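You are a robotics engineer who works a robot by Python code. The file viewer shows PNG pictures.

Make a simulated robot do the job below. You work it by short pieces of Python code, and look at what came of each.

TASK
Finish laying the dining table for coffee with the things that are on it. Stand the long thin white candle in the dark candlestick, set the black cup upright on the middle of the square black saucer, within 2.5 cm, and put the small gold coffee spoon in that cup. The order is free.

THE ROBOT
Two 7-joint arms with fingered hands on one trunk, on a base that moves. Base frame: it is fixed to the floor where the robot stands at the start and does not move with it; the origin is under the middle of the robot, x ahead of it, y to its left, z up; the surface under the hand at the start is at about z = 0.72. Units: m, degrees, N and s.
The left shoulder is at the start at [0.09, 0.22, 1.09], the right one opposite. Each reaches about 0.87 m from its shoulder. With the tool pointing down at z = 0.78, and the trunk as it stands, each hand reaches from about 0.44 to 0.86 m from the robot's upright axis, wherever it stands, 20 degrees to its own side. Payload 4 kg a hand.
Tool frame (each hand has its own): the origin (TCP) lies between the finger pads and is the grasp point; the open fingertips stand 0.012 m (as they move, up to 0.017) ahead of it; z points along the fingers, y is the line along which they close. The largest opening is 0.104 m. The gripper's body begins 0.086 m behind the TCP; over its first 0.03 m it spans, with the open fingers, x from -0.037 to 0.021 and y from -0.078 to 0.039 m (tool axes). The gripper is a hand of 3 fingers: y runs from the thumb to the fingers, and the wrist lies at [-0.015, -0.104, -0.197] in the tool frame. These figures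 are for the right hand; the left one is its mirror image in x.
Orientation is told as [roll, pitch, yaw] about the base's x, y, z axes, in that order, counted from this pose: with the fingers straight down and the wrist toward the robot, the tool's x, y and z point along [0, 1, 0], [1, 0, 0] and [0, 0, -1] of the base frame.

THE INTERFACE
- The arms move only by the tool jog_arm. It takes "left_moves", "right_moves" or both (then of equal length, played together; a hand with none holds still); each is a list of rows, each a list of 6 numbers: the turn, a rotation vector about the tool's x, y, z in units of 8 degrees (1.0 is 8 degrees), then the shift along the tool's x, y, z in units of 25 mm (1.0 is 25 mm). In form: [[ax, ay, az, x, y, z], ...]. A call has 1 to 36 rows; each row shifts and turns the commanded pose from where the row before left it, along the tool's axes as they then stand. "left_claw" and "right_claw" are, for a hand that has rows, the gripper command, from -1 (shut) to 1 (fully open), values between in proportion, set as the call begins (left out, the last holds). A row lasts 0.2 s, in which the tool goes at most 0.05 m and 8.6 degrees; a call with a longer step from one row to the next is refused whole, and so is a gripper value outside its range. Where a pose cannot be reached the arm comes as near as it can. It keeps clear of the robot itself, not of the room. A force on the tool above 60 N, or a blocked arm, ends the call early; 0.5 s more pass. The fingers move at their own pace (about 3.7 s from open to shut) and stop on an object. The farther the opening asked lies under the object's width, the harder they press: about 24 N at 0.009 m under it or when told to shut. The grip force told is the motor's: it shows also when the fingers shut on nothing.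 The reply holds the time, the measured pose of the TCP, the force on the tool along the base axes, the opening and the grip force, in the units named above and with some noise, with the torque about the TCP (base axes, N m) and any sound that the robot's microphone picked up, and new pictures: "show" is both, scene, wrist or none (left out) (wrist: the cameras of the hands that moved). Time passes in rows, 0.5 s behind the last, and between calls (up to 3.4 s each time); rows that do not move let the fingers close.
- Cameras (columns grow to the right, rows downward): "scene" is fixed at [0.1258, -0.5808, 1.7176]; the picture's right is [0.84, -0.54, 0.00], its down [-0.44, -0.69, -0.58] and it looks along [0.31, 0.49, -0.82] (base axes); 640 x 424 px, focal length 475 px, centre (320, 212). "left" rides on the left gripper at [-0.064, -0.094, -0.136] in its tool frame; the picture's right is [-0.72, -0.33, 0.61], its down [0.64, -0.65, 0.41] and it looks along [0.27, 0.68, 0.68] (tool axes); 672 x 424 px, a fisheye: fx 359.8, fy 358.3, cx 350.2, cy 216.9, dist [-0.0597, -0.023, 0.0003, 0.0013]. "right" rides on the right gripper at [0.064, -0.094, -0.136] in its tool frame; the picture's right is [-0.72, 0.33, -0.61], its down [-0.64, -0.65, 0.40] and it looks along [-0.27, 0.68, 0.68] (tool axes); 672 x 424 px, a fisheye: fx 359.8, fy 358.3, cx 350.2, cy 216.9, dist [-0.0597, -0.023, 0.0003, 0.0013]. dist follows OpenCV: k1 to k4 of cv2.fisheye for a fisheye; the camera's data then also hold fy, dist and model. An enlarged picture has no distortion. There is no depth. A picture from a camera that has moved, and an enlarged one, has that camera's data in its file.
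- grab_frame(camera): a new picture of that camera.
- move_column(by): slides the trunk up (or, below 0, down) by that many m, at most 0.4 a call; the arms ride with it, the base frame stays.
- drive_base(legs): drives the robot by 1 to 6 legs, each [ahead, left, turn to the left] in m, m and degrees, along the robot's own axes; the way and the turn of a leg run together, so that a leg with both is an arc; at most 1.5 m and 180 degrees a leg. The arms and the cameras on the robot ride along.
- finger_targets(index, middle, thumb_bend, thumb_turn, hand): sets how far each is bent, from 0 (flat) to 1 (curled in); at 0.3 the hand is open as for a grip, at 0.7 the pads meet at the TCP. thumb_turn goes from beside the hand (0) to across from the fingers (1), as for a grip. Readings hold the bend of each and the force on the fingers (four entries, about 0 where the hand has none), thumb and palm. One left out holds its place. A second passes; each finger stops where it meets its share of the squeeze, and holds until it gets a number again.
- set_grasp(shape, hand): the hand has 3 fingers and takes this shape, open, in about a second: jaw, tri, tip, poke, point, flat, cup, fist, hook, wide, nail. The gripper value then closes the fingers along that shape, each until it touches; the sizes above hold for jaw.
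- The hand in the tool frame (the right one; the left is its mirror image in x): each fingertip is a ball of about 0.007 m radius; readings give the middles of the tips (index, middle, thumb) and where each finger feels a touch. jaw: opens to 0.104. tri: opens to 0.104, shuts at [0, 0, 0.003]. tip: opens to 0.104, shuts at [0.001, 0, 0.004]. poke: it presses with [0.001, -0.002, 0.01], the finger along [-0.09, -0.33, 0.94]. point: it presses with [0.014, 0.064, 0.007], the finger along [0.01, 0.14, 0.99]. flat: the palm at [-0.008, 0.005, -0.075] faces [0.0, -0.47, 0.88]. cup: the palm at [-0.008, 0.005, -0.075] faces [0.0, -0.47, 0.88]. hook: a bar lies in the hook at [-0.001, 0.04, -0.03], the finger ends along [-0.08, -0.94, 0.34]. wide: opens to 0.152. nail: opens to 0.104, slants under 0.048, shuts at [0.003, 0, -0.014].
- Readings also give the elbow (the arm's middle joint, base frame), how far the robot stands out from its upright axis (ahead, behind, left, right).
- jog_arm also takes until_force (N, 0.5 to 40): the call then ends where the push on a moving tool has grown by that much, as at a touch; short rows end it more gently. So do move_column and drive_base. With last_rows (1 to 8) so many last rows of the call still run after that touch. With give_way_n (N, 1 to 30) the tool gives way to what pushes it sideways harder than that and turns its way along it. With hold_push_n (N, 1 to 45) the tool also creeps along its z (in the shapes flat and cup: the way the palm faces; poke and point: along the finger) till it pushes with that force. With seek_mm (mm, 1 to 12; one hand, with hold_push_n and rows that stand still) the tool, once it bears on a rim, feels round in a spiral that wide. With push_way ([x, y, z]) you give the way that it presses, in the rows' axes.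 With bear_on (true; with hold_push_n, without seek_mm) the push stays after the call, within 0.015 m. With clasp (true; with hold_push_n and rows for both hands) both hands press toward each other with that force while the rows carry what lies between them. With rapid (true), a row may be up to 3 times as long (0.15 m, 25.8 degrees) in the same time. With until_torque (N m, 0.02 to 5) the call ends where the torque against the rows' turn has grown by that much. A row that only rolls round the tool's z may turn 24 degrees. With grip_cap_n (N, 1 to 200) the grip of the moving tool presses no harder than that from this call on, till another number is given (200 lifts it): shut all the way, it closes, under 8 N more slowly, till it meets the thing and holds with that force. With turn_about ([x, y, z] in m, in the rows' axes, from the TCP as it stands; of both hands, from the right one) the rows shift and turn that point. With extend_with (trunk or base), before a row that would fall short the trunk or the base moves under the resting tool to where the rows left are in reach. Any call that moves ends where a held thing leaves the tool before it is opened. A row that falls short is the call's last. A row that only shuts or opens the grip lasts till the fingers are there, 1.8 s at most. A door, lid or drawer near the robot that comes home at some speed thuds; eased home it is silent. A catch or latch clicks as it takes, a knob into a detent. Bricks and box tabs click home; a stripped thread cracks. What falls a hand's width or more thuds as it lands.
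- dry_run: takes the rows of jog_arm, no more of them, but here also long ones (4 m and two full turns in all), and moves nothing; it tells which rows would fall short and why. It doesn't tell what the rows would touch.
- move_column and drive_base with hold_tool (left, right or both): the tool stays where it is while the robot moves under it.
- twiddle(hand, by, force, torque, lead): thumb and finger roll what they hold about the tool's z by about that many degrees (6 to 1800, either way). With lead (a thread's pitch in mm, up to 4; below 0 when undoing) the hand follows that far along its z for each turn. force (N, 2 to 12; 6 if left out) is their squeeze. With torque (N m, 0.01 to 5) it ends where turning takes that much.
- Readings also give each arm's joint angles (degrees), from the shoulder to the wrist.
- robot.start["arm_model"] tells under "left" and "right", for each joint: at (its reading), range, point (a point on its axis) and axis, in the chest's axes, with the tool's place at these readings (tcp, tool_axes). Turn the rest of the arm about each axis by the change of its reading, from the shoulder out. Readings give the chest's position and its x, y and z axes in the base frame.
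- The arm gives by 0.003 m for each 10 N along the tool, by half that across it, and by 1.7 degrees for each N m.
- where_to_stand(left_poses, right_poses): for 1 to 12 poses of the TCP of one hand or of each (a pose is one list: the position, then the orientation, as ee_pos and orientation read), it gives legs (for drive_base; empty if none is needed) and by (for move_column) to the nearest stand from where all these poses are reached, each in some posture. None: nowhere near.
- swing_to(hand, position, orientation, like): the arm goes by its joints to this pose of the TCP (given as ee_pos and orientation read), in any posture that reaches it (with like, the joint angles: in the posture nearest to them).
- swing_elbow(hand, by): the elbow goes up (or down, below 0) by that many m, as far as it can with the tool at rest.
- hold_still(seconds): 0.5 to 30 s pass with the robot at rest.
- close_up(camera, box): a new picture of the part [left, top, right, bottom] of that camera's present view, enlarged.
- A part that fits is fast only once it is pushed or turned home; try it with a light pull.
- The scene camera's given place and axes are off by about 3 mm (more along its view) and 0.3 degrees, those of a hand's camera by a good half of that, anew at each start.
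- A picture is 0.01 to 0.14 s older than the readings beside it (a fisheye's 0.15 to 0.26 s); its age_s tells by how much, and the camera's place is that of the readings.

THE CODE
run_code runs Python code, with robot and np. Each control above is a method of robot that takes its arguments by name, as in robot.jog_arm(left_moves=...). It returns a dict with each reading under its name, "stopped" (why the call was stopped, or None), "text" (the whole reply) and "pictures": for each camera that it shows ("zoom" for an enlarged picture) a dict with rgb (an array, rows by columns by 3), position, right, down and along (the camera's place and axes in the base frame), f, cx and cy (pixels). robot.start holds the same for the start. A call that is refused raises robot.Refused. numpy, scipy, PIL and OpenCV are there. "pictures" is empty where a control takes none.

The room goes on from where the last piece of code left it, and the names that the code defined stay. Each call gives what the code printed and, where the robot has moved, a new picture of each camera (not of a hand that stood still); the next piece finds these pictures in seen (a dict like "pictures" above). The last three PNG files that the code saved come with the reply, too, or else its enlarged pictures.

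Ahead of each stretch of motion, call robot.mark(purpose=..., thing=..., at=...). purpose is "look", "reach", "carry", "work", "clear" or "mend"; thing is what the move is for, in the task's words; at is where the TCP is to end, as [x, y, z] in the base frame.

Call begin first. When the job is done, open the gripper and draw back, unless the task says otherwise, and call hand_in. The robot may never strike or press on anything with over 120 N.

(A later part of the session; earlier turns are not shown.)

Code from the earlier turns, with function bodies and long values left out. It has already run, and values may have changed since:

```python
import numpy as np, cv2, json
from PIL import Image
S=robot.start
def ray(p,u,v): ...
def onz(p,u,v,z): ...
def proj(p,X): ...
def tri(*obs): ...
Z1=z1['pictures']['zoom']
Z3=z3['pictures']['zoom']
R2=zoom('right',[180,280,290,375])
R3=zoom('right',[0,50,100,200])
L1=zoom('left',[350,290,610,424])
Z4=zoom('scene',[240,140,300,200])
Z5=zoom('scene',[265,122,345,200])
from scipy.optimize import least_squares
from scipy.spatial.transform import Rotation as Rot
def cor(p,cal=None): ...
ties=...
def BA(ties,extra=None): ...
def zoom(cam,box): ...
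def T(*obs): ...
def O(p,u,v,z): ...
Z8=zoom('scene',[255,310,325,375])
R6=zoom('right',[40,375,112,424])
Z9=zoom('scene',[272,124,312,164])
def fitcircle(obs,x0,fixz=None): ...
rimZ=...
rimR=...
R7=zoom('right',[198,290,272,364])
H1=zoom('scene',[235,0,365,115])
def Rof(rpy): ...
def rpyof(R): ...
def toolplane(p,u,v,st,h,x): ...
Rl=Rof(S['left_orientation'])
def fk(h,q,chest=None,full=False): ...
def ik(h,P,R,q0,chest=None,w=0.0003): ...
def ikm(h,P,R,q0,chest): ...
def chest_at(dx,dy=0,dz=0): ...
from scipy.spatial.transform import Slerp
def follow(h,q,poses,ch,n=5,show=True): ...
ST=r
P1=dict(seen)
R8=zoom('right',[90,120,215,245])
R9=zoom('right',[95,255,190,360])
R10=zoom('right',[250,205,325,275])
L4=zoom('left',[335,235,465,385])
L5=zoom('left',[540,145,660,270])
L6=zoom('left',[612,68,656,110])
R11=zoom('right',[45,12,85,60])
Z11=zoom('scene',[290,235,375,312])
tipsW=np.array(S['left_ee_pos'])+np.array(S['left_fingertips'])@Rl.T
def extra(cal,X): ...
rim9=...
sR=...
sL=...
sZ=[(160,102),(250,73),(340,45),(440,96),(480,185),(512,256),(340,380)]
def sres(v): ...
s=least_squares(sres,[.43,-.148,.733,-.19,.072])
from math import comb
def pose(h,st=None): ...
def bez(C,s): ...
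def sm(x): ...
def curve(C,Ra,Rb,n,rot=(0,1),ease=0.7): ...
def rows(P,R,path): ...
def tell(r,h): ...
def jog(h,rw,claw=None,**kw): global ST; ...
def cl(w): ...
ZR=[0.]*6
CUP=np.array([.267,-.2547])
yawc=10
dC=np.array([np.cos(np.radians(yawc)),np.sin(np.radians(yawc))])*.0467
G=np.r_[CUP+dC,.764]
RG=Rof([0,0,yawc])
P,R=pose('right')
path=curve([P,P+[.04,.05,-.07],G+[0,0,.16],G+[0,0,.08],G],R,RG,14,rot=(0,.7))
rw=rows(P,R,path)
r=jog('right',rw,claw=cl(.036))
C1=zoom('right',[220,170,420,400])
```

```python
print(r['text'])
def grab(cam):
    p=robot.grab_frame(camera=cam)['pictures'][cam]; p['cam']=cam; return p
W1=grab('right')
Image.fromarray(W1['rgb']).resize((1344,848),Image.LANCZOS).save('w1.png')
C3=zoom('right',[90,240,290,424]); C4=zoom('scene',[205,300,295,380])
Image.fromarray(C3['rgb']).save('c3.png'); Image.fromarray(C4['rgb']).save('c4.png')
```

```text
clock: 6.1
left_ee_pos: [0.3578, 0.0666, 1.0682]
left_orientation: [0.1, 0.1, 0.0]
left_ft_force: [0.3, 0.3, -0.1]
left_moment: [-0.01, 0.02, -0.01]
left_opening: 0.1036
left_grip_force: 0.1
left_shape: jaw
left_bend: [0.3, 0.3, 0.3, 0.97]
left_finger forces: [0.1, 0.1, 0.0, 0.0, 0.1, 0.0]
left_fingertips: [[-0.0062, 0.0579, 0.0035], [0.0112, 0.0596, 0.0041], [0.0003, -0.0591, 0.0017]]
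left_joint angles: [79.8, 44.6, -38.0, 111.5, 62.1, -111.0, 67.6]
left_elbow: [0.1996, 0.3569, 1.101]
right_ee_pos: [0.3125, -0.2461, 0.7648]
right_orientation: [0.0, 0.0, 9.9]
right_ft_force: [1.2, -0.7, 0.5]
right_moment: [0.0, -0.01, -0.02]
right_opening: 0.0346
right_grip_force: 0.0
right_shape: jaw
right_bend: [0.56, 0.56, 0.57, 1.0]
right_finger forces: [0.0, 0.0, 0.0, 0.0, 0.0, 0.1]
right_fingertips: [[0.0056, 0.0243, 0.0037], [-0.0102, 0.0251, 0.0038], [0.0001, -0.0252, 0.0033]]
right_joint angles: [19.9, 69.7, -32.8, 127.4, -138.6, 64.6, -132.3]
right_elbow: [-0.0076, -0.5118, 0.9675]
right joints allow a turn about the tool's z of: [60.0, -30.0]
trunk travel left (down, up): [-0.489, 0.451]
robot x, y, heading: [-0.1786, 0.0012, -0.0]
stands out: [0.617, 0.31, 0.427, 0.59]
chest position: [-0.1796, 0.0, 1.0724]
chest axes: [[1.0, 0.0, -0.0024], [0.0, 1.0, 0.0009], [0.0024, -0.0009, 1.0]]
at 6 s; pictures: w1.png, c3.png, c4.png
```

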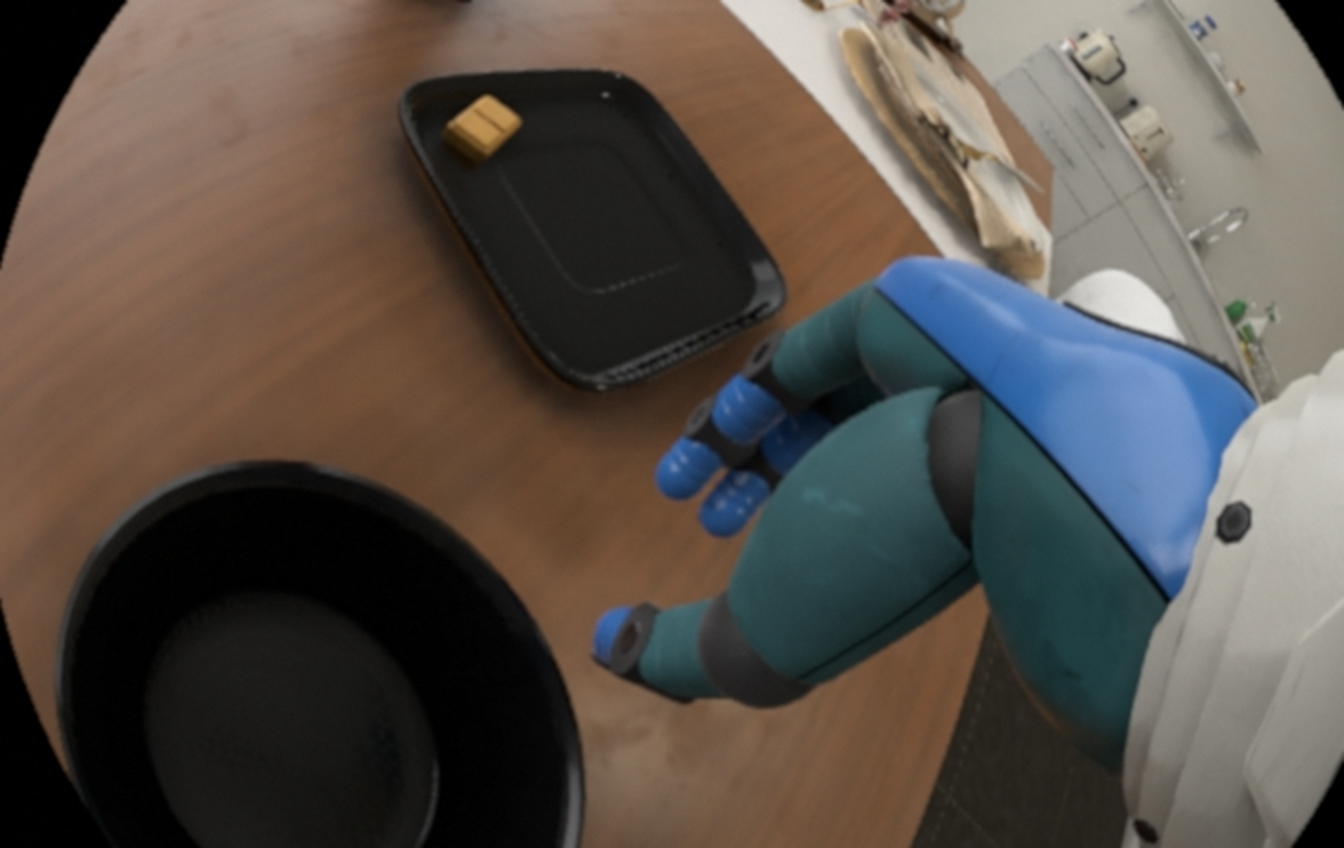

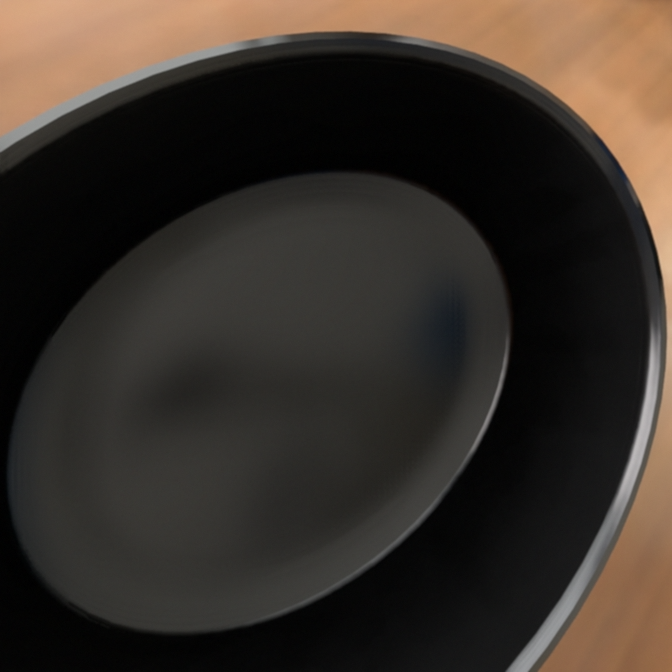

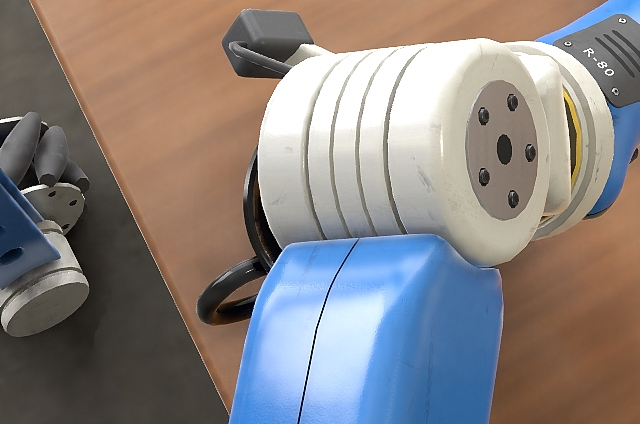

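```python
rimW=[(x/2,y/2) for x,y in [(57,690),(75,580),(140,503),(260,460),(380,484),(480,556),(555,665),(585,790),(80,790)]]
rimC3=[(0,135),(100,87),(220,46),(350,31),(480,55),(580,118),(645,215),(668,340),(645,475),(590,595),(540,665)]
rimC4=[(257,148),(246,180),(243,205),(248,240),(258,262)]
print(fitcircle([(W1,rimW),(C3,rimC3),(C4,rimC4)],[.22,-.2,.79,.048]))
print(fitcircle([(W1,rimW),(C3,rimC3)],[.22,-.2,.79,.048],fixz=.7912))
print(fitcircle([(C3,[(7,470),(50,340),(180,217),(330,171),(450,205),(511,330),(470,460),(350,578),(180,634),(60,600)])],[.22,-.2,.79,.048],fixz=.7325))
print('handle',O(C4,197,310,.774),O(C4,258,265,.789))
print('sweet',O(W1,243,60,.7403))
tips=np.array(ST['right_ee_pos'])+np.array(ST['right_fingertips'])@pose('right')[1].T
print(tips,proj(cor(C1),tips),proj(C1,tips))
```

```text
(array([ 0.2137, -0.211 ,  0.7936,  0.0461]), array([ 0.3,  0.7,  0. ,  0.2,  0.1, -0.6, -0.7, -0.2, -0.3,  0.8,  0.3,
        0.3,  0.2, -0. , -0.3, -0.2,  0.3,  0.5,  0.5,  0.2, -0.9, -1. ,
       -0.6,  0. ,  0.5]))
(array([ 0.2135, -0.2112,  0.79  ,  0.0473]), array([-0.2,  0.3, -0.2,  0.1,  0.1, -0.5, -0.6, -0.2, -0.8,  0.6,  0.1,
        0.1,  0.2,  0. , -0.2, -0.1,  0.4,  0.5,  0.4, -0. ]))
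(array([ 0.2138, -0.2116,  0.7771,  0.0382]), array([-0.1,  0. ,  0. ,  0. , -0.2,  0.2,  0.1, -0.3, -0.1,  0.2]))
handle [ 0.1404 -0.2114  0.774 ] [ 0.1669 -0.2141  0.789 ]
sweet [ 0.4016 -0.0978  0.7403]
[[ 0.3355 -0.2364  0.7611]
 [ 0.339  -0.2518  0.761 ]
 [ 0.2877 -0.2503  0.7615]] [[407.2539 182.5025]
 [459.4701 223.6543]
 [338.5118 390.6231]] [[408.3641 192.6019]
 [461.1795 234.3344]
 [337.5075 405.3809]]
at 6 s; pictures: none, as the robot has not moved
```

```python
CUP=np.array([.2137,-.2112])
P,R=pose('right')
for yawc in (10,0,-10):
    dC=np.array([np.cos(np.radians(yawc)),np.sin(np.radians(yawc))])*.0462
    G=np.r_[CUP+dC,.766]; RG=Rof([0,0,yawc])
    path=curve([P,P+[0,0,.05],P+[0,0,.075],G+[0,0,.075],G+[0,0,.05],G],R,RG,11,rot=(.1,.8),ease=.4)
    rw=rows(P,R,path)
    print(yawc,robot.dry_run(right_moves=rw)['text'])
for p,Rr in path:
    t=p+np.array([[0,-.027,.003],[.006,.024,.004],[0,-.036,-.015]])@Rr.T
    print(p, (np.linalg.norm(t[:,:2]-CUP,axis=1)-.0465).round(3), (t[:,2]-.7925).round(3))
```

```text
10 every row is in reach
right fingertips at the last pose, as now bent (base frame): [[0.282, -0.193, 0.762], [0.285, -0.21, 0.762], [0.234, -0.208, 0.763]]
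0 every row is in reach
right fingertips at the last pose, as now bent (base frame): [[0.284, -0.205, 0.762], [0.284, -0.222, 0.762], [0.234, -0.211, 0.763]]
-10 every row is in reach
right fingertips at the last pose, as now bent (base frame): [[0.284, -0.218, 0.762], [0.281, -0.235, 0.762], [0.234, -0.215, 0.763]]
[ 0.3124 -0.246   0.7797] [0.036 0.077 0.029] [-0.016 -0.017  0.002]
[ 0.3112 -0.2455  0.7956] [0.034 0.076 0.027] [ 0.    -0.001  0.018]
[ 0.3077 -0.2437  0.8101] [0.029 0.073 0.022] [0.015 0.014 0.033]
[ 0.3009 -0.2403  0.821 ] [0.021 0.066 0.013] [0.026 0.025 0.044]
[ 0.2912 -0.2354  0.827 ] [0.009 0.057 0.002] [0.032 0.031 0.05 ]
[ 0.2804 -0.2299  0.8273] [-0.003  0.046 -0.012] [0.032 0.031 0.05 ]
[ 0.2708 -0.2251  0.8217] [-0.014  0.036 -0.023] [0.026 0.025 0.044]
[ 0.264  -0.2216  0.8111] [-0.022  0.029 -0.031] [0.016 0.015 0.034]
[ 0.2605 -0.2199  0.7968] [-0.026  0.025 -0.035] [0.001 0.    0.019]
[ 0.2593 -0.2193  0.7809] [-0.027  0.024 -0.036] [-0.015 -0.016  0.003]
[ 0.2592 -0.2192  0.766 ] [-0.027  0.024 -0.036] [-0.029 -0.03  -0.011]
at 6 s; pictures: scene
```

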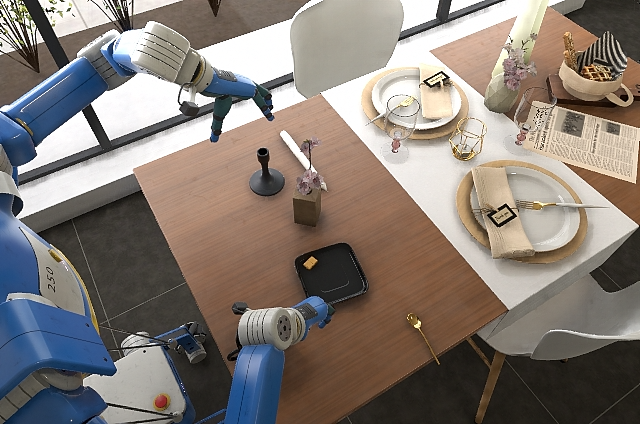

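```python
yawc=10
dC=np.array([np.cos(np.radians(yawc)),np.sin(np.radians(yawc))])*.0462
G=np.r_[CUP+dC,.767]; RG=Rof([0,0,yawc])
path=curve([P,P+[0,0,.05],P+[0,0,.072],G+[0,0,.072],G+[0,0,.05],G],R,RG,10,rot=(.1,.8),ease=.4)
robot.mark(purpose='reach',thing='black cup',at=G.tolist())
r=jog('right',rows(P,R,path))
C1=zoom('right',[220,170,420,400])
```

```text
t 8.5 stopped None
   right_ee_pos: [0.2585, -0.2043, 0.7675]
   right_orientation: [0.0, 0.0, 9.9]
   right_ft_force: [0.5, 0.1, -0.3]
   right_moment: [-0.05, -0.02, -0.03]
   right_opening: 0.0346
   right_grip_force: 0.0
   right_shape: jaw
   right_bend: [0.56, 0.56, 0.57, 1.0]
   right_finger forces: [0.0, 0.0, 0.0, 0.0, 0.0, 0.0]
   right_fingertips: [[0.0056, 0.0243, 0.0037], [-0.0102, 0.0251, 0.0038], [0.0001, -0.0252, 0.0033]]
   right_joint angles: [18.6, 67.8, -36.0, 138.6, -146.3, 72.7, -123.3]
   right_elbow: [-0.013, -0.5086, 0.9601]
   right joints allow a turn about the tool's z of: [50.0, -40.0]
   chest position: [-0.1796, 0.0001, 1.0729]
at 9 s; pictures: scene, right, 052_zoom.png
```

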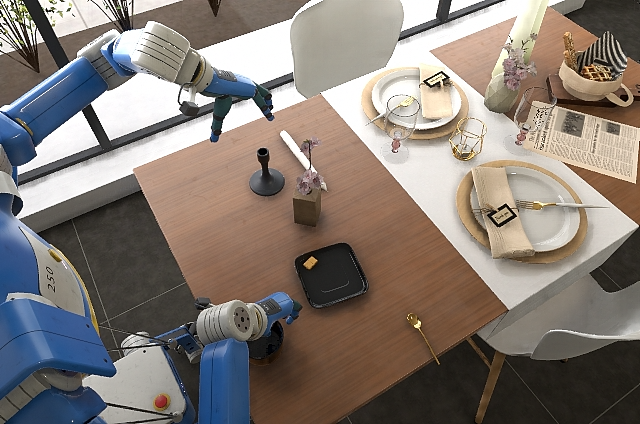

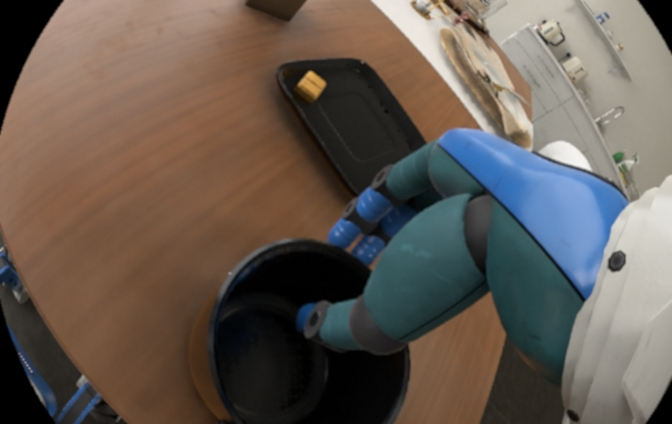

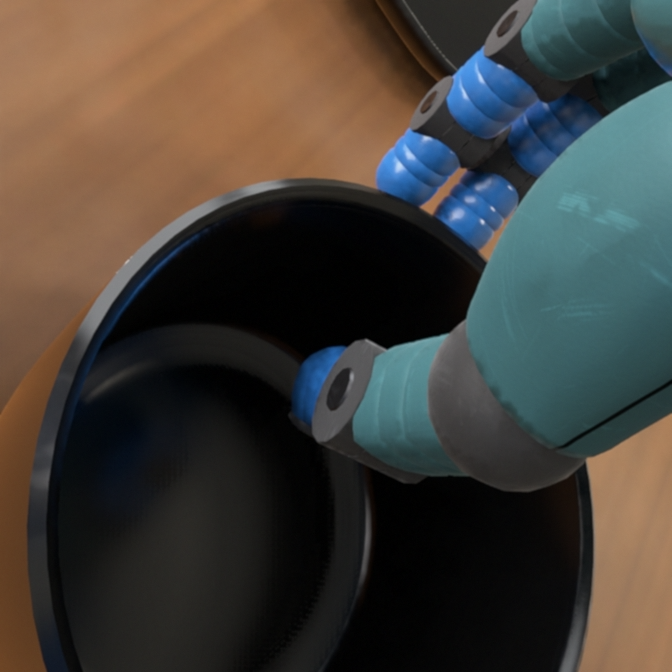

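```python
rimG=[(28,530),(40,420),(80,325),(140,250),(220,196),(310,178),(380,190),(470,248),(587,480),(594,560),(586,650),(40,640)]
print(fitcircle([(C1,rimG)],[.22,-.2,.79,.048],fixz=.7912))
r=jog('right',[ZR],claw=-1)
C1=zoom('right',[200,200,420,424])
```

```text
(array([ 0.2123, -0.2084,  0.7896,  0.0469]), array([-0.2,  0.2,  0.1, -0.1,  0.1,  0.2,  0.3, -0.4, -0.5,  0. ,  0.6,
       -0.3]))
t 10.7 stopped None
   right_ee_pos: [0.2585, -0.2042, 0.7673]
   right_orientation: [0.0, 0.0, 9.9]
   right_ft_force: [0.1, 0.7, 0.0]
   right_mean force: [0.09, -0.05, 0.32]
   right_moment: [-0.03, -0.03, -0.03]
   right_opening: 0.0
   right_grip_force: 24.0
   right_shape: jaw
   right_bend: [0.7, 0.7, 0.71, 1.0]
   right_finger forces: [13.5, 8.9, 0.1, 0.1, 23.3, 0.1]
   right_fingertips: [[0.0074, 0.0057, 0.0024], [-0.0107, 0.0056, 0.0043], [0.0009, -0.0054, 0.0032]]
   right_touch: [[0.0077, 0.002, 0.0043], [-0.0086, 0.0022, 0.0047], [0.0006, -0.0007, 0.0031]]
   right_joint angles: [18.5, 67.8, -36.1, 138.5, -146.4, 72.6, -123.3]
   right_elbow: [-0.0142, -0.509, 0.9546]
   right joints allow a turn about the tool's z of: [50.0, -40.0]
   chest position: [-0.1796, 0.0, 1.0729]
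at 11 s; pictures: scene, right, 055_zoom.png
```

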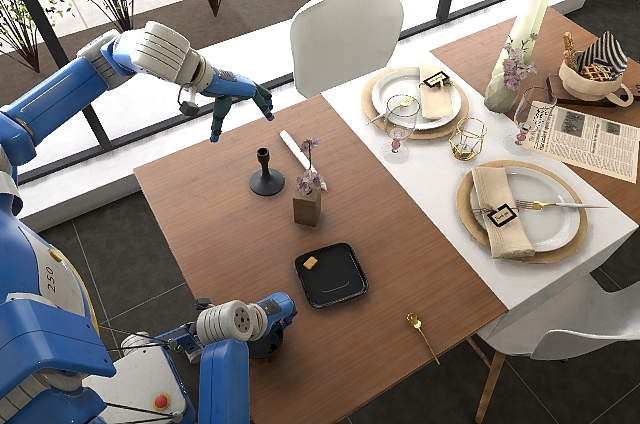

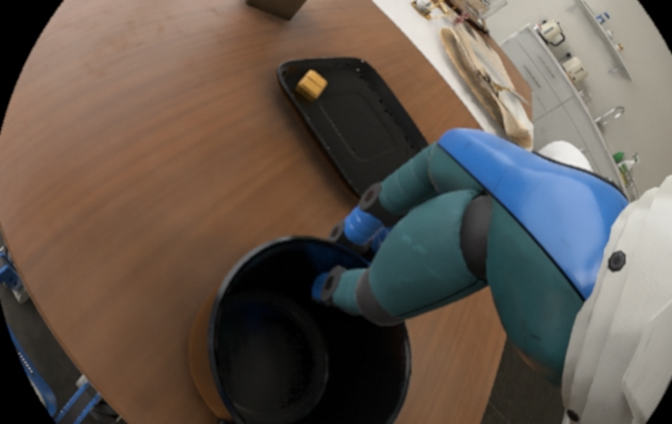

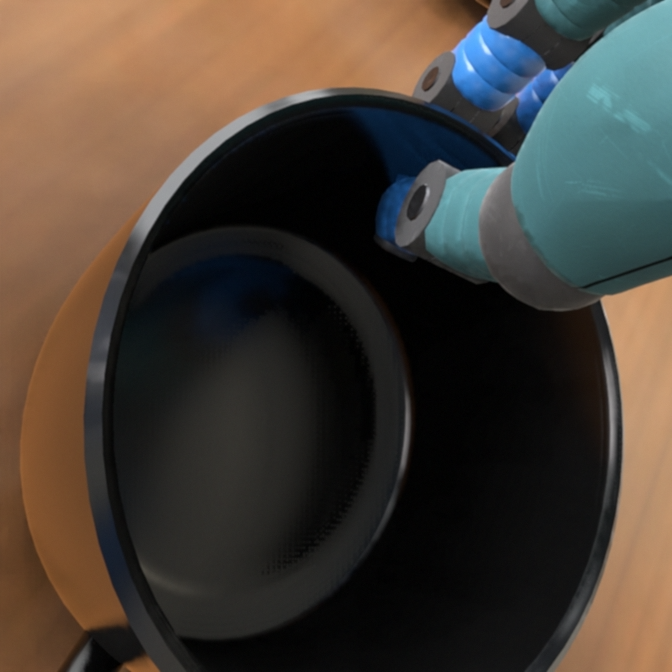

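```python
def fit3(obs,x0,rad):
    def res(v):
        n=np.array([v[3],v[4],1.]); n/=np.linalg.norm(n); out=[]
        for p,pts in obs:
            for u,w in pts:
                o,d=ray(cor(p),u,w); X=o+d*((v[:3]-o)@n)/(d@n); out.append(np.linalg.norm(X-v[:3])-rad)
        return out
    s=least_squares(res,x0); return s.x,np.round(s.fun*1000,1)
rimG=[(84,420),(97,310),(135,220),(190,156),(260,108),(340,88),(410,97),(490,137),(604,310),(622,430),(610,550),(575,650),(97,530),(125,620)]
print(fit3([(C1,rimG)],[.213,-.209,.79,0,0],.048))
P,R=pose('right'); PG=P.copy()
E=P+[.035,.01,.062]
robot.mark(purpose='carry',thing='black cup',at=[.479,-.149,.774])
r=jog('right',rows(P,R,curve([P,P+[0,0,.045],E],R,R,6,ease=.5))+[ZR,ZR])
C1=zoom('right',[200,200,420,424]); C2=zoom('scene',[225,270,345,380])
```

```text
(array([ 0.213 , -0.2096,  0.7887,  0.0074, -0.0156]), array([-0.1,  0.4,  0.4, -0.1, -0.2, -0.1, -0.2,  0.3,  0.2, -0.4, -0.3,
        0.4, -0.3, -0. ]))
t 12.4 stopped None
   right_ee_pos: [0.2935, -0.1935, 0.8302]
   right_orientation: [0.0, -0.1, 9.9]
   right_ft_force: [-1.2, -0.3, -1.5]
   right_mean force: [-0.05, 0.11, -1.58]
   right_moment: [-0.01, -0.11, 0.0]
   right_opening: 0.0
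   right_grip_force: 24.0
   right_shape: jaw
   right_bend: [0.71, 0.7, 0.7, 1.0]
   right_finger forces: [14.1, 8.3, 0.0, 0.1, 23.8, 0.1]
   right_fingertips: [[0.0078, 0.0055, 0.0029], [-0.0119, 0.0061, 0.004], [0.0013, -0.0077, 0.0032]]
   right_touch: [[0.0084, 0.0006, 0.0034], [-0.0104, 0.0007, 0.0051], [0.0016, -0.0013, 0.0022]]
   right_joint angles: [29.5, 66.0, -32.5, 135.8, -135.4, 79.7, -125.6]
   right_elbow: [0.0323, -0.4946, 0.9725]
   right joints allow a turn about the tool's z of: [310.0, -30.0]
   chest position: [-0.179, -0.0009, 1.0744]
at 12 s; pictures: scene, right, 058_zoom.png, 059_zoom.png
```

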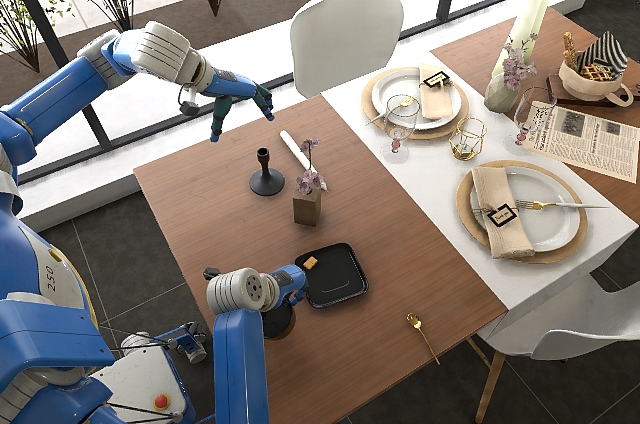

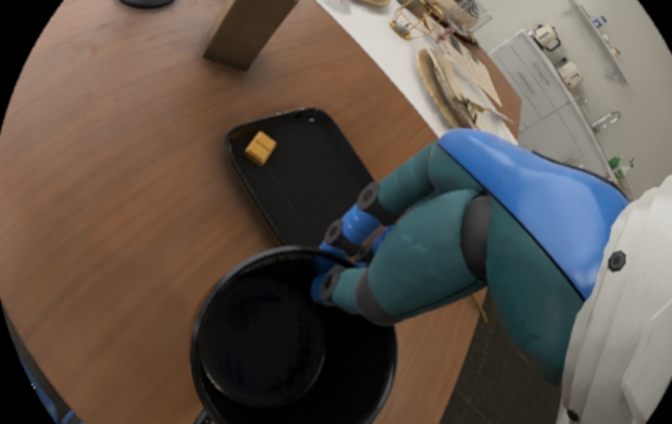

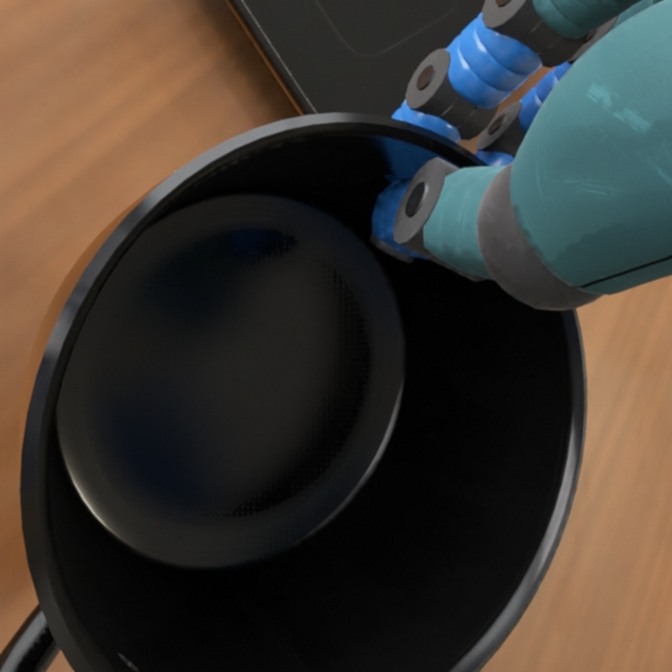

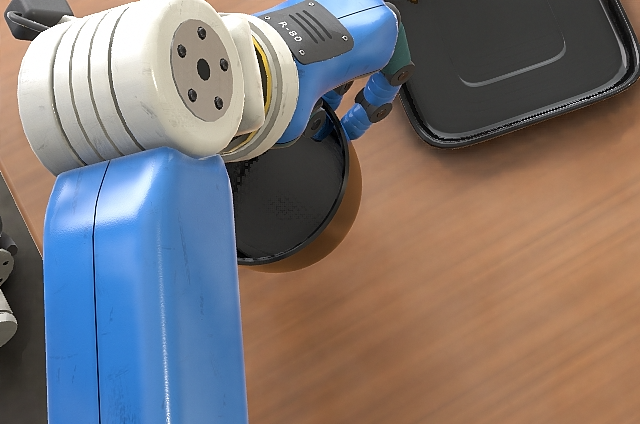

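```python
def fitcup(rim,bot,x0):
    def res(v):
        n=np.array([v[3],v[4],1.]); n/=np.linalg.norm(n); out=[]
        for obs,c,rad in ((rim,v[:3],.048),(bot,v[:3]-n*.0575,.0383)):
          for p,pts in obs:
            for u,w in pts:
                o,d=ray(cor(p),u,w); X=o+d*((c-o)@n)/(d@n); out.append(np.linalg.norm(X-c)-rad)
        return out
    s=least_squares(res,x0); n=np.r_[s.x[3:],1]; n/=np.linalg.norm(n)
    print('rim centre',s.x[:3],'axis',n,'tilt',np.degrees(np.arccos(n[2])),'res',np.round(s.fun*1000,1)); return s.x[:3],n
rimH=[(20,490),(35,370),(80,278),(140,203),(230,139),(330,112),(400,120),(470,152),(577,315),(587,410),(570,520),(520,615),(35,590)]
botH=[(57,420),(90,510),(150,558),(210,568),(300,540),(370,465),(404,350),(380,265),(320,210),(250,194),(180,210)]
rimS=[(338,118),(349,160),(342,205),(315,242),(280,261),(250,266)]
c,n=fitcup([(C1,rimH),(C2,rimS)],[(C1,botH)],[.24,-.2,.83,-.3,0])
fitcup([(C1,rimH)],[(C1,botH)],[.24,-.2,.83,-.3,0])
P,R=pose('right'); ct=R.T@(c-P); nt=R.T@n; print(ct,nt)
```

```text
rim centre [ 0.247  -0.2001  0.8371] axis [-0.236  -0.0523  0.9703] tilt 13.989354527664128 res [ 1.7  1.7  0.8  0.4  0.2  0.2  0.   0.   0.2  0.5  1.2  0.4  1.9  1.6
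  1.   1.7  1.4  0.2 -0.2  0.3  0.2  0.4  0.1 -0.1 -0.7  0.3  0.3  0.
 -0.   0.1]
rim centre [ 0.2452 -0.1995  0.8385] axis [-0.2539 -0.0527  0.9658] tilt 15.02818964508928 res [ 0.1  0.4 -0.1 -0.2 -0.   0.3  0.2  0.2 -0.   0.1  0.7 -0.2  0.3 -0.4
 -0.3  0.  -0.1 -0.2 -0.8 -0.  -0.  -0.4 -0.4 -0.4]
[ 0.0014 -0.047  -0.007 ] [-0.0109 -0.2398 -0.9708]
at 12 s; pictures: none, as the robot has not moved
```

```python
print('flower low',T((Z5,335,292),(L1,462,286),(P1['left'],468,198)))
for z in (.86,.9): print([O(L1,u,v,z) for u,v in [(521,290),(500,372),(440,217),(355,240)]])
print('flower hi',T((Z5,365,112),(L1,292,220),(P1['left'],397,170)))
print([O(L1,u,v,.96) for u,v in [(240,212),(305,172),(300,325),(245,260)]])
print('vase',T((Z1,331,291),(L1,323,338)),T((L4,492,110),(L1,323,338)))
CUPG=np.array([.4325,-.155])
R1_=Rof([0,17,10])
off=Rof([0,14.5,10])@ct
E=np.r_[CUPG,.797+.022]-off
path=curve([P,P+[.06,.015,.006],E+[-.03,-.008,.035],E],R,R1_,11,rot=(0,.8))
rw=rows(P,R,path); print(E,robot.dry_run(right_moves=rw)['text'])
for p,Rr in path: print(p, p+Rr@(ct-nt*.067), (Rr@nt).round(2))
```

```text
flower low (array([ 0.4621, -0.0021,  0.9244]), [0.0006613848257927902, 0.0010293998902123002, 0.0006276508620175898])
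[array([ 0.4557, -0.0206,  0.86  ]), array([0.4361, 0.0082, 0.86  ]), array([ 0.4919, -0.0176,  0.86  ]), array([0.5011, 0.0196, 0.86  ])]
[array([ 0.4549, -0.0181,  0.9   ]), array([0.4375, 0.0073, 0.9   ]), array([ 0.4868, -0.0154,  0.9   ]), array([0.495 , 0.0174, 0.9   ])]
flower hi (array([0.496 , 0.0283, 0.9807]), [0.0009044725302315417, 0.003097038842232218, 0.002319616046925507])
[array([0.5137, 0.0423, 0.96  ]), array([0.513 , 0.0124, 0.96  ]), array([0.4723, 0.0478, 0.96  ]), array([0.4983, 0.0515, 0.96  ])]
vase (array([0.4753, 0.0858, 0.7417]), [0.007629010440932193, 0.0076290104409321]) (array([0.4753, 0.0659, 0.8337]), [2.6145479858536144e-05, 2.6145479858484567e-05])
[ 0.4758 -0.1488  0.8004] every row is in reach
right fingertips at the last pose, as now bent (base frame): [[0.478, -0.139, 0.795], [0.482, -0.159, 0.794], [0.468, -0.148, 0.798]]
[ 0.3015 -0.1915  0.8309] [ 0.2697 -0.1949  0.7735] [-0.22 -0.05  0.97]
[ 0.3154 -0.1881  0.832 ] [ 0.2819 -0.1917  0.7755] [-0.19 -0.04  0.98]
[ 0.3346 -0.1834  0.8328] [ 0.299  -0.1874  0.7777] [-0.15 -0.04  0.99]
[ 0.3578 -0.1777  0.833 ] [ 0.3199 -0.1822  0.7795] [-0.11 -0.03  0.99]
[ 0.3831 -0.1716  0.8319] [ 0.3429 -0.1765  0.7801] [-0.07 -0.02  1.  ]
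[ 0.4083 -0.1655  0.8291] [ 0.366  -0.1708  0.779 ] [-0.02 -0.02  1.  ]
[ 0.431  -0.16    0.8244] [ 0.3869 -0.1656  0.776 ] [ 0.01 -0.01  1.  ]
[ 0.4496 -0.1555  0.8182] [ 0.4041 -0.1613  0.771 ] [ 0.04 -0.    1.  ]
[ 0.463  -0.1521  0.8112] [ 0.4169 -0.1581  0.7648] [ 0.06 -0.    1.  ]
[ 0.4715 -0.15    0.8048] [ 0.4253 -0.1559  0.7584] [ 0.06 -0.    1.  ]
[ 0.4758 -0.1488  0.8004] [ 0.4296 -0.1548  0.754 ] [ 0.06 -0.    1.  ]
at 12 s; pictures: scene
```

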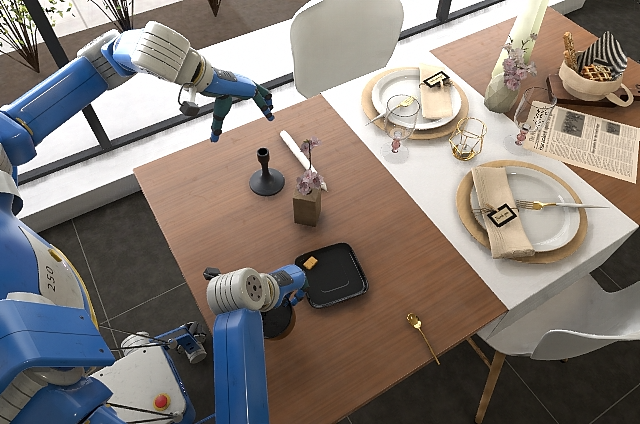

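```python
r=jog('right',rw)
C1=zoom('right',[200,200,420,424]); C2=zoom('scene',[285,225,380,315]); C3=zoom('left',[545,140,660,265])
```

```text
t 15.1 stopped None
   right_ee_pos: [0.4765, -0.1459, 0.7989]
   right_orientation: [-0.1, 17.0, 10.1]
   right_ft_force: [-1.0, -0.1, -2.4]
   right_moment: [0.05, -0.07, 0.01]
   right_opening: 0.0
   right_grip_force: 23.9
   right_shape: jaw
   right_bend: [0.71, 0.71, 0.7, 1.0]
   right_finger forces: [15.4, 10.0, 0.0, 0.1, 23.7, 0.0]
   right_fingertips: [[0.0038, 0.0053, 0.0029], [-0.0119, 0.0043, 0.0037], [-0.0002, -0.0067, 0.0032]]
   right_touch: [[0.0049, 0.0017, 0.0039], [-0.0104, 0.0016, 0.0058], [0.0005, -0.0017, 0.0024]]
   right_joint angles: [58.5, 38.7, -44.9, 78.4, -124.5, 82.9, -149.1]
   right_elbow: [0.1809, -0.3573, 0.9773]
   right joints allow a turn about the tool's z of: [100.0, -20.0]
   chest position: [-0.1783, 0.0008, 1.0745]
at 15 s; pictures: scene, right, 064_zoom.png, 065_zoom.png, 066_zoom.png
```

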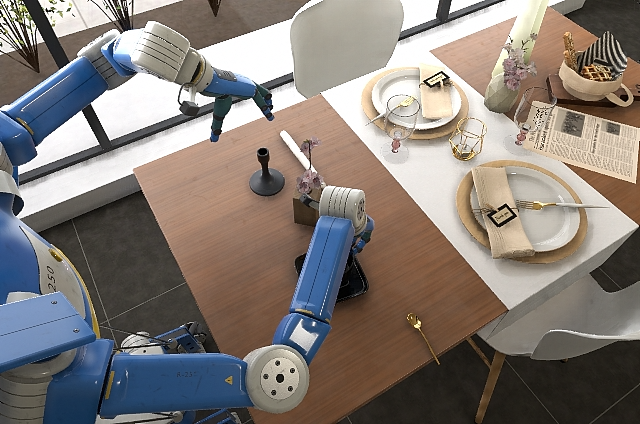

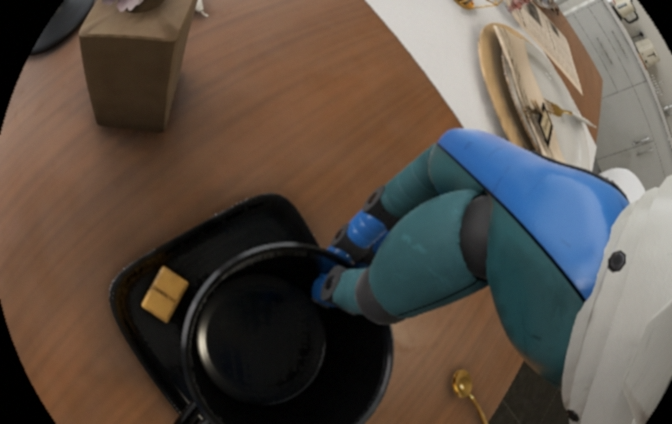

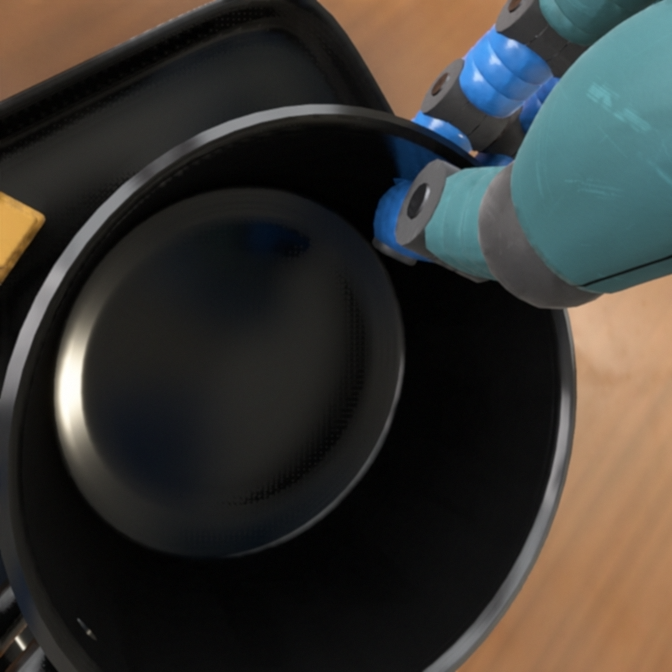

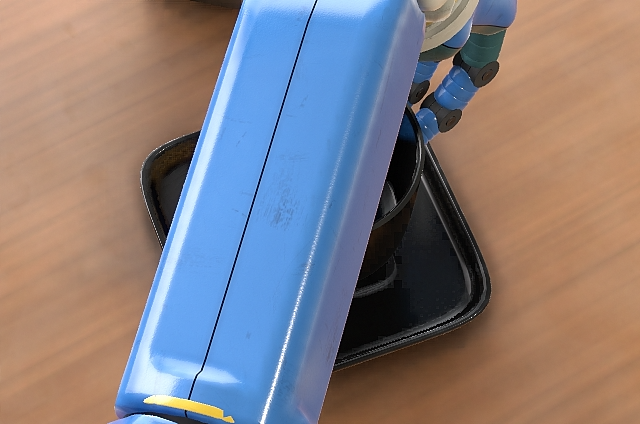

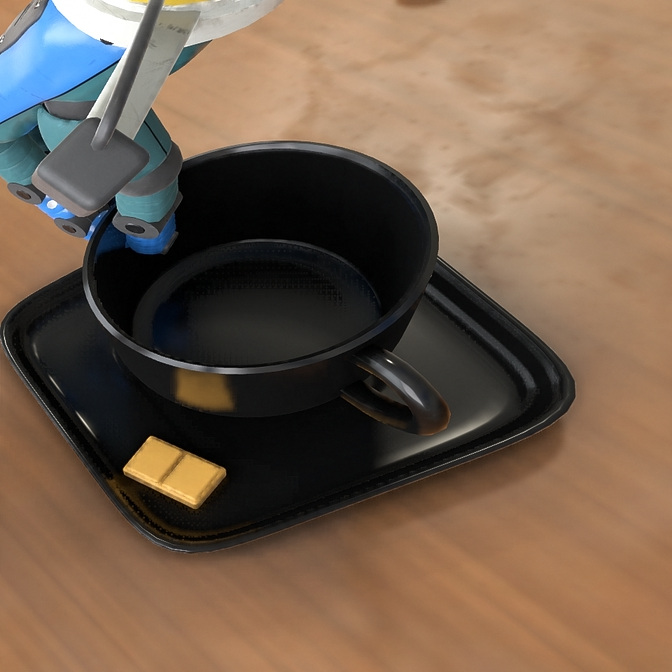

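```python
rimH=[(0,392),(35,298),(80,226),(140,170),(230,121),(320,103),(400,116),(470,153),(568,315),(576,410),(555,520),(500,618),(10,580)]
botH=[(55,400),(85,490),(150,545),(215,557),(300,530),(370,455),(404,345),(380,255),(320,205),(250,187),(180,200)]
rimL=[(82,275),(100,325),(150,358),(225,374),(310,362),(380,330),(425,283),(439,235),(415,185),(360,152),(280,140),(200,156)]
c,n=fitcup([(C1,rimH),(C3,rimL)],[(C1,botH)],[.43,-.15,.82,0,0])
fitcup([(C1,rimH)],[(C1,botH)],[.43,-.15,.82,0,0])
print('sweet',O(C3,175,471,.7403),O(C3,151,436,.738),O(C1,45,217,.738),T((C3,151,436),(C1,45,217)))
print('bottom',c-n*.067)
```

```text
rim centre [ 0.4298 -0.15    0.823 ] axis [-0.0319  0.0006  0.9995] tilt 1.8287439565163022 res [ 0.4  1.   1.7  1.9  2.1  2.2  1.7  1.1 -0.8 -1.3 -1.4 -2.2 -1.2 -1.7
 -0.6 -0.8 -0.4 -0.6  0.3  1.5  3.   3.5  3.1  1.9 -1.  -1.1 -1.4 -0.8
 -0.3 -0.1 -1.  -0.4 -0.1 -1.1 -0.7 -0.3]
rim centre [ 0.432  -0.1484  0.8204] axis [-0.0044  0.0397  0.9992] tilt 2.288798628204586 res [ 0.3  0.   0.2 -0.1 -0.2  0.2  0.2  0.2 -0.1  0.1  0.5  0.1  0.3 -0.4
 -0.6 -0.1  0.1 -0.1 -1.  -0.2  0.3 -0.8 -0.5 -0.1]
sweet [ 0.4041 -0.097   0.7403] [ 0.4222 -0.1026  0.738 ] [ 0.4255 -0.0995  0.738 ] (array([ 0.4244, -0.1014,  0.7351]), [0.0021799006738816603, 0.0021799006738816473])
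bottom [ 0.4319 -0.1501  0.7561]
at 15 s; pictures: none, as the robot has not moved
```

```python
P,R=pose('right')
path=[(P+[0.0005*min(i/3,1),-.0055*min(i/3,1),-z],R) for i,z in zip(range(1,12),[.005,.010,.015,.019,.022,.0245,.027,.029,.031,.033,.035])]
robot.mark(purpose='carry',thing='black cup',at=(P+[0,-.0055,-.027]).tolist())
r=jog('right',rows(P,R,path),until_force=2.5)
C1=zoom('right',[190,200,420,424]); C3=zoom('left',[545,140,660,265])
```

```text
t 17.6 stopped stopped in row 10 (right hand): the force on the tool changed by as much as was asked; the commanded pose now lies on the row's line, as far along as the tool got
   right_ee_pos: [0.4756, -0.1525, 0.7716]
   right_orientation: [-0.1, 17.0, 10.1]
   right_ft_force: [-0.7, 0.1, -0.2]
   right_moment: [0.0, -0.07, -0.02]
   right_opening: 0.0
   right_grip_force: 24.0
   right_shape: jaw
   right_bend: [0.71, 0.7, 0.7, 1.0]
   right_finger forces: [15.7, 10.8, 0.0, 0.1, 24.2, 0.1]
   right_fingertips: [[0.0038, 0.0053, 0.0029], [-0.0119, 0.0043, 0.0037], [-0.001, -0.0075, 0.0023]]
   right_touch: [[0.0052, 0.0023, 0.0028], [-0.0098, 0.0, 0.0041], [-0.0009, -0.0023, 0.0029]]
   right_joint angles: [56.7, 38.5, -46.3, 76.9, -125.3, 79.8, -149.9]
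   right_elbow: [0.1737, -0.3596, 0.9703]
   right joints allow a turn about the tool's z of: [90.0, -20.0]
   chest position: [-0.1786, 0.0009, 1.0745]
   stopped in row 10 (right hand): the force on the tool changed by as much as was asked; the commanded pose now lies on the row's line, as far along as the tool got
at 18 s; pictures: scene, right, 069_zoom.png, 070_zoom.png
```

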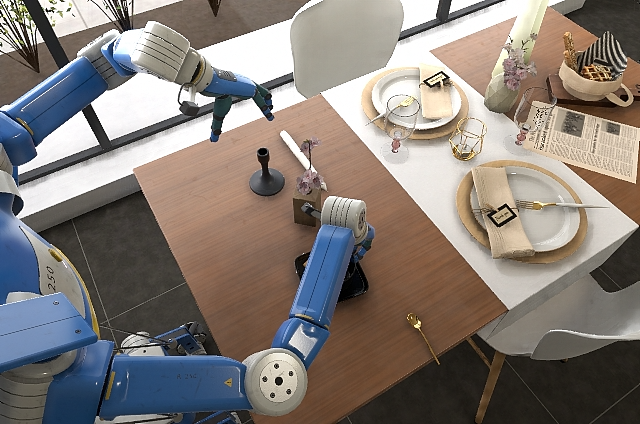

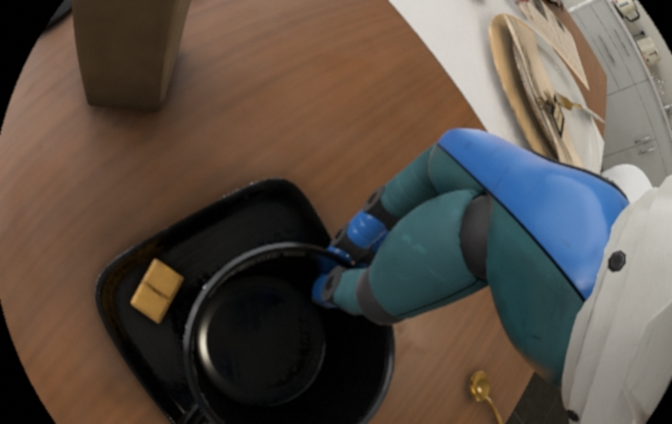

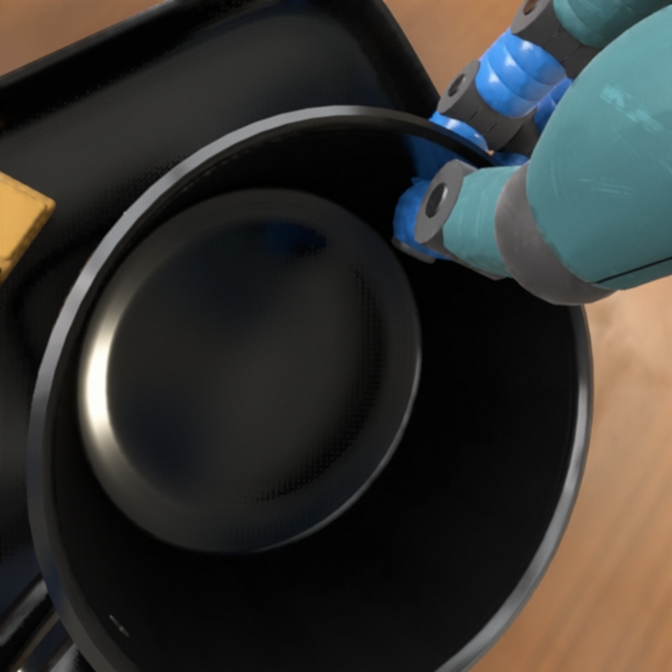

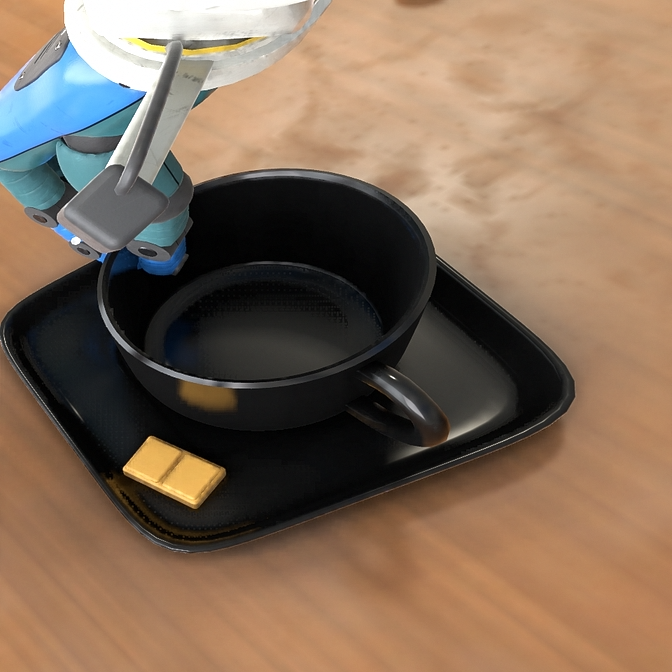

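```python
E1=T((Z3,396,367),(R2,531,452),(R10,522,526),(L6,567,205))[0]; N1=T((Z3,285,174),(R2,318,247),(R10,281,258),(L6,208,414))[0]
dS=(N1-E1); dS[2]=0; dS/=np.linalg.norm(dS); nS=np.array([dS[1],-dS[0],0]); print(E1,N1,dS,np.degrees(np.arctan2(nS[1],nS[0])))
def onpl(p,u,v,X0,n):
    o,d=ray(cor(p),u,v); return o+d*((X0-o)@n)/(d@n)
for u,v in [(281,258),(310,281),(335,305),(360,333),(390,368),(420,404),(450,440),(475,470),(500,500),(522,526)]: print('R10',onpl(R10,u,v,E1,nS))
for u,v in [(208,414),(240,388),(280,363),(330,335),(380,307),(430,279),(470,257),(520,230),(567,205)]: print('L6',onpl(L6,u,v,E1,nS))
# table height by matching the wood grain
def ortho(p,x0,x1,y0,y1,z,res=.0005):
    xs=np.arange(x0,x1,res); ys=np.arange(y0,y1,res); X,Y=np.meshgrid(xs,ys[::-1])
    uv=proj(cor(p),np.c_[X.ravel(),Y.ravel(),np.full(X.size,z)]).astype(np.float32)
    return cv2.remap(p['rgb'],uv[:,0].reshape(X.shape),uv[:,1].reshape(X.shape),cv2.INTER_LINEAR)
# table edge line from far side (L6) and from above (R7,R10)
for z in (.72,.723,.726):
    print(z,[O(L6,u,v,z)[:2] for u,v in [(0,167),(320,227),(671,294)]],[O(R7,u,v,z)[:2] for u,v in [(671,235),(410,671)]],[O(R10,u,v,z)[:2] for u,v in [(660,165),(356,671)]])
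S1=zoom('right',[450,355,525,424]); S2=zoom('scene',[402,308,448,368])
```

```text
[ 0.509  -0.4406  0.7272] [ 0.5216 -0.3561  0.7317] [0.1482 0.989  0.    ] -8.525023978913591
R10 [ 0.5217 -0.356   0.732 ]
R10 [ 0.5204 -0.3642  0.7338]
R10 [ 0.5192 -0.3721  0.7343]
R10 [ 0.5179 -0.3808  0.7336]
R10 [ 0.5163 -0.3916  0.7325]
R10 [ 0.5147 -0.4026  0.7311]
R10 [ 0.513  -0.4138  0.7297]
R10 [ 0.5116 -0.4232  0.7285]
R10 [ 0.5102 -0.4326  0.7273]
R10 [ 0.5089 -0.4409  0.7264]
L6 [ 0.5217 -0.3557  0.7318]
L6 [ 0.5206 -0.3633  0.7348]
L6 [ 0.5191 -0.3731  0.735 ]
L6 [ 0.5173 -0.3853  0.7338]
L6 [ 0.5155 -0.3973  0.7326]
L6 [ 0.5137 -0.4091  0.7314]
L6 [ 0.5123 -0.4184  0.7303]
L6 [ 0.5106 -0.4299  0.7287]
L6 [ 0.509  -0.4406  0.7271]
0.72 [array([ 0.6564, -0.4312]), array([ 0.5559, -0.429 ]), array([ 0.474 , -0.4269])] [array([ 0.5695, -0.4269]), array([ 0.4756, -0.4235])] [array([ 0.6333, -0.4301]), array([ 0.4553, -0.4242])]
0.723 [array([ 0.654 , -0.4285]), array([ 0.5542, -0.4263]), array([ 0.4728, -0.4242])] [array([ 0.5682, -0.4259]), array([ 0.4749, -0.4226])] [array([ 0.6305, -0.4292]), array([ 0.4536, -0.4232])]
0.726 [array([ 0.6516, -0.4258]), array([ 0.5524, -0.4236]), array([ 0.4715, -0.4216])] [array([ 0.5669, -0.4249]), array([ 0.4742, -0.4216])] [array([ 0.6277, -0.4282]), array([ 0.4519, -0.4223])]
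at 18 s; pictures: 072_zoom.png, 073_zoom.png
```

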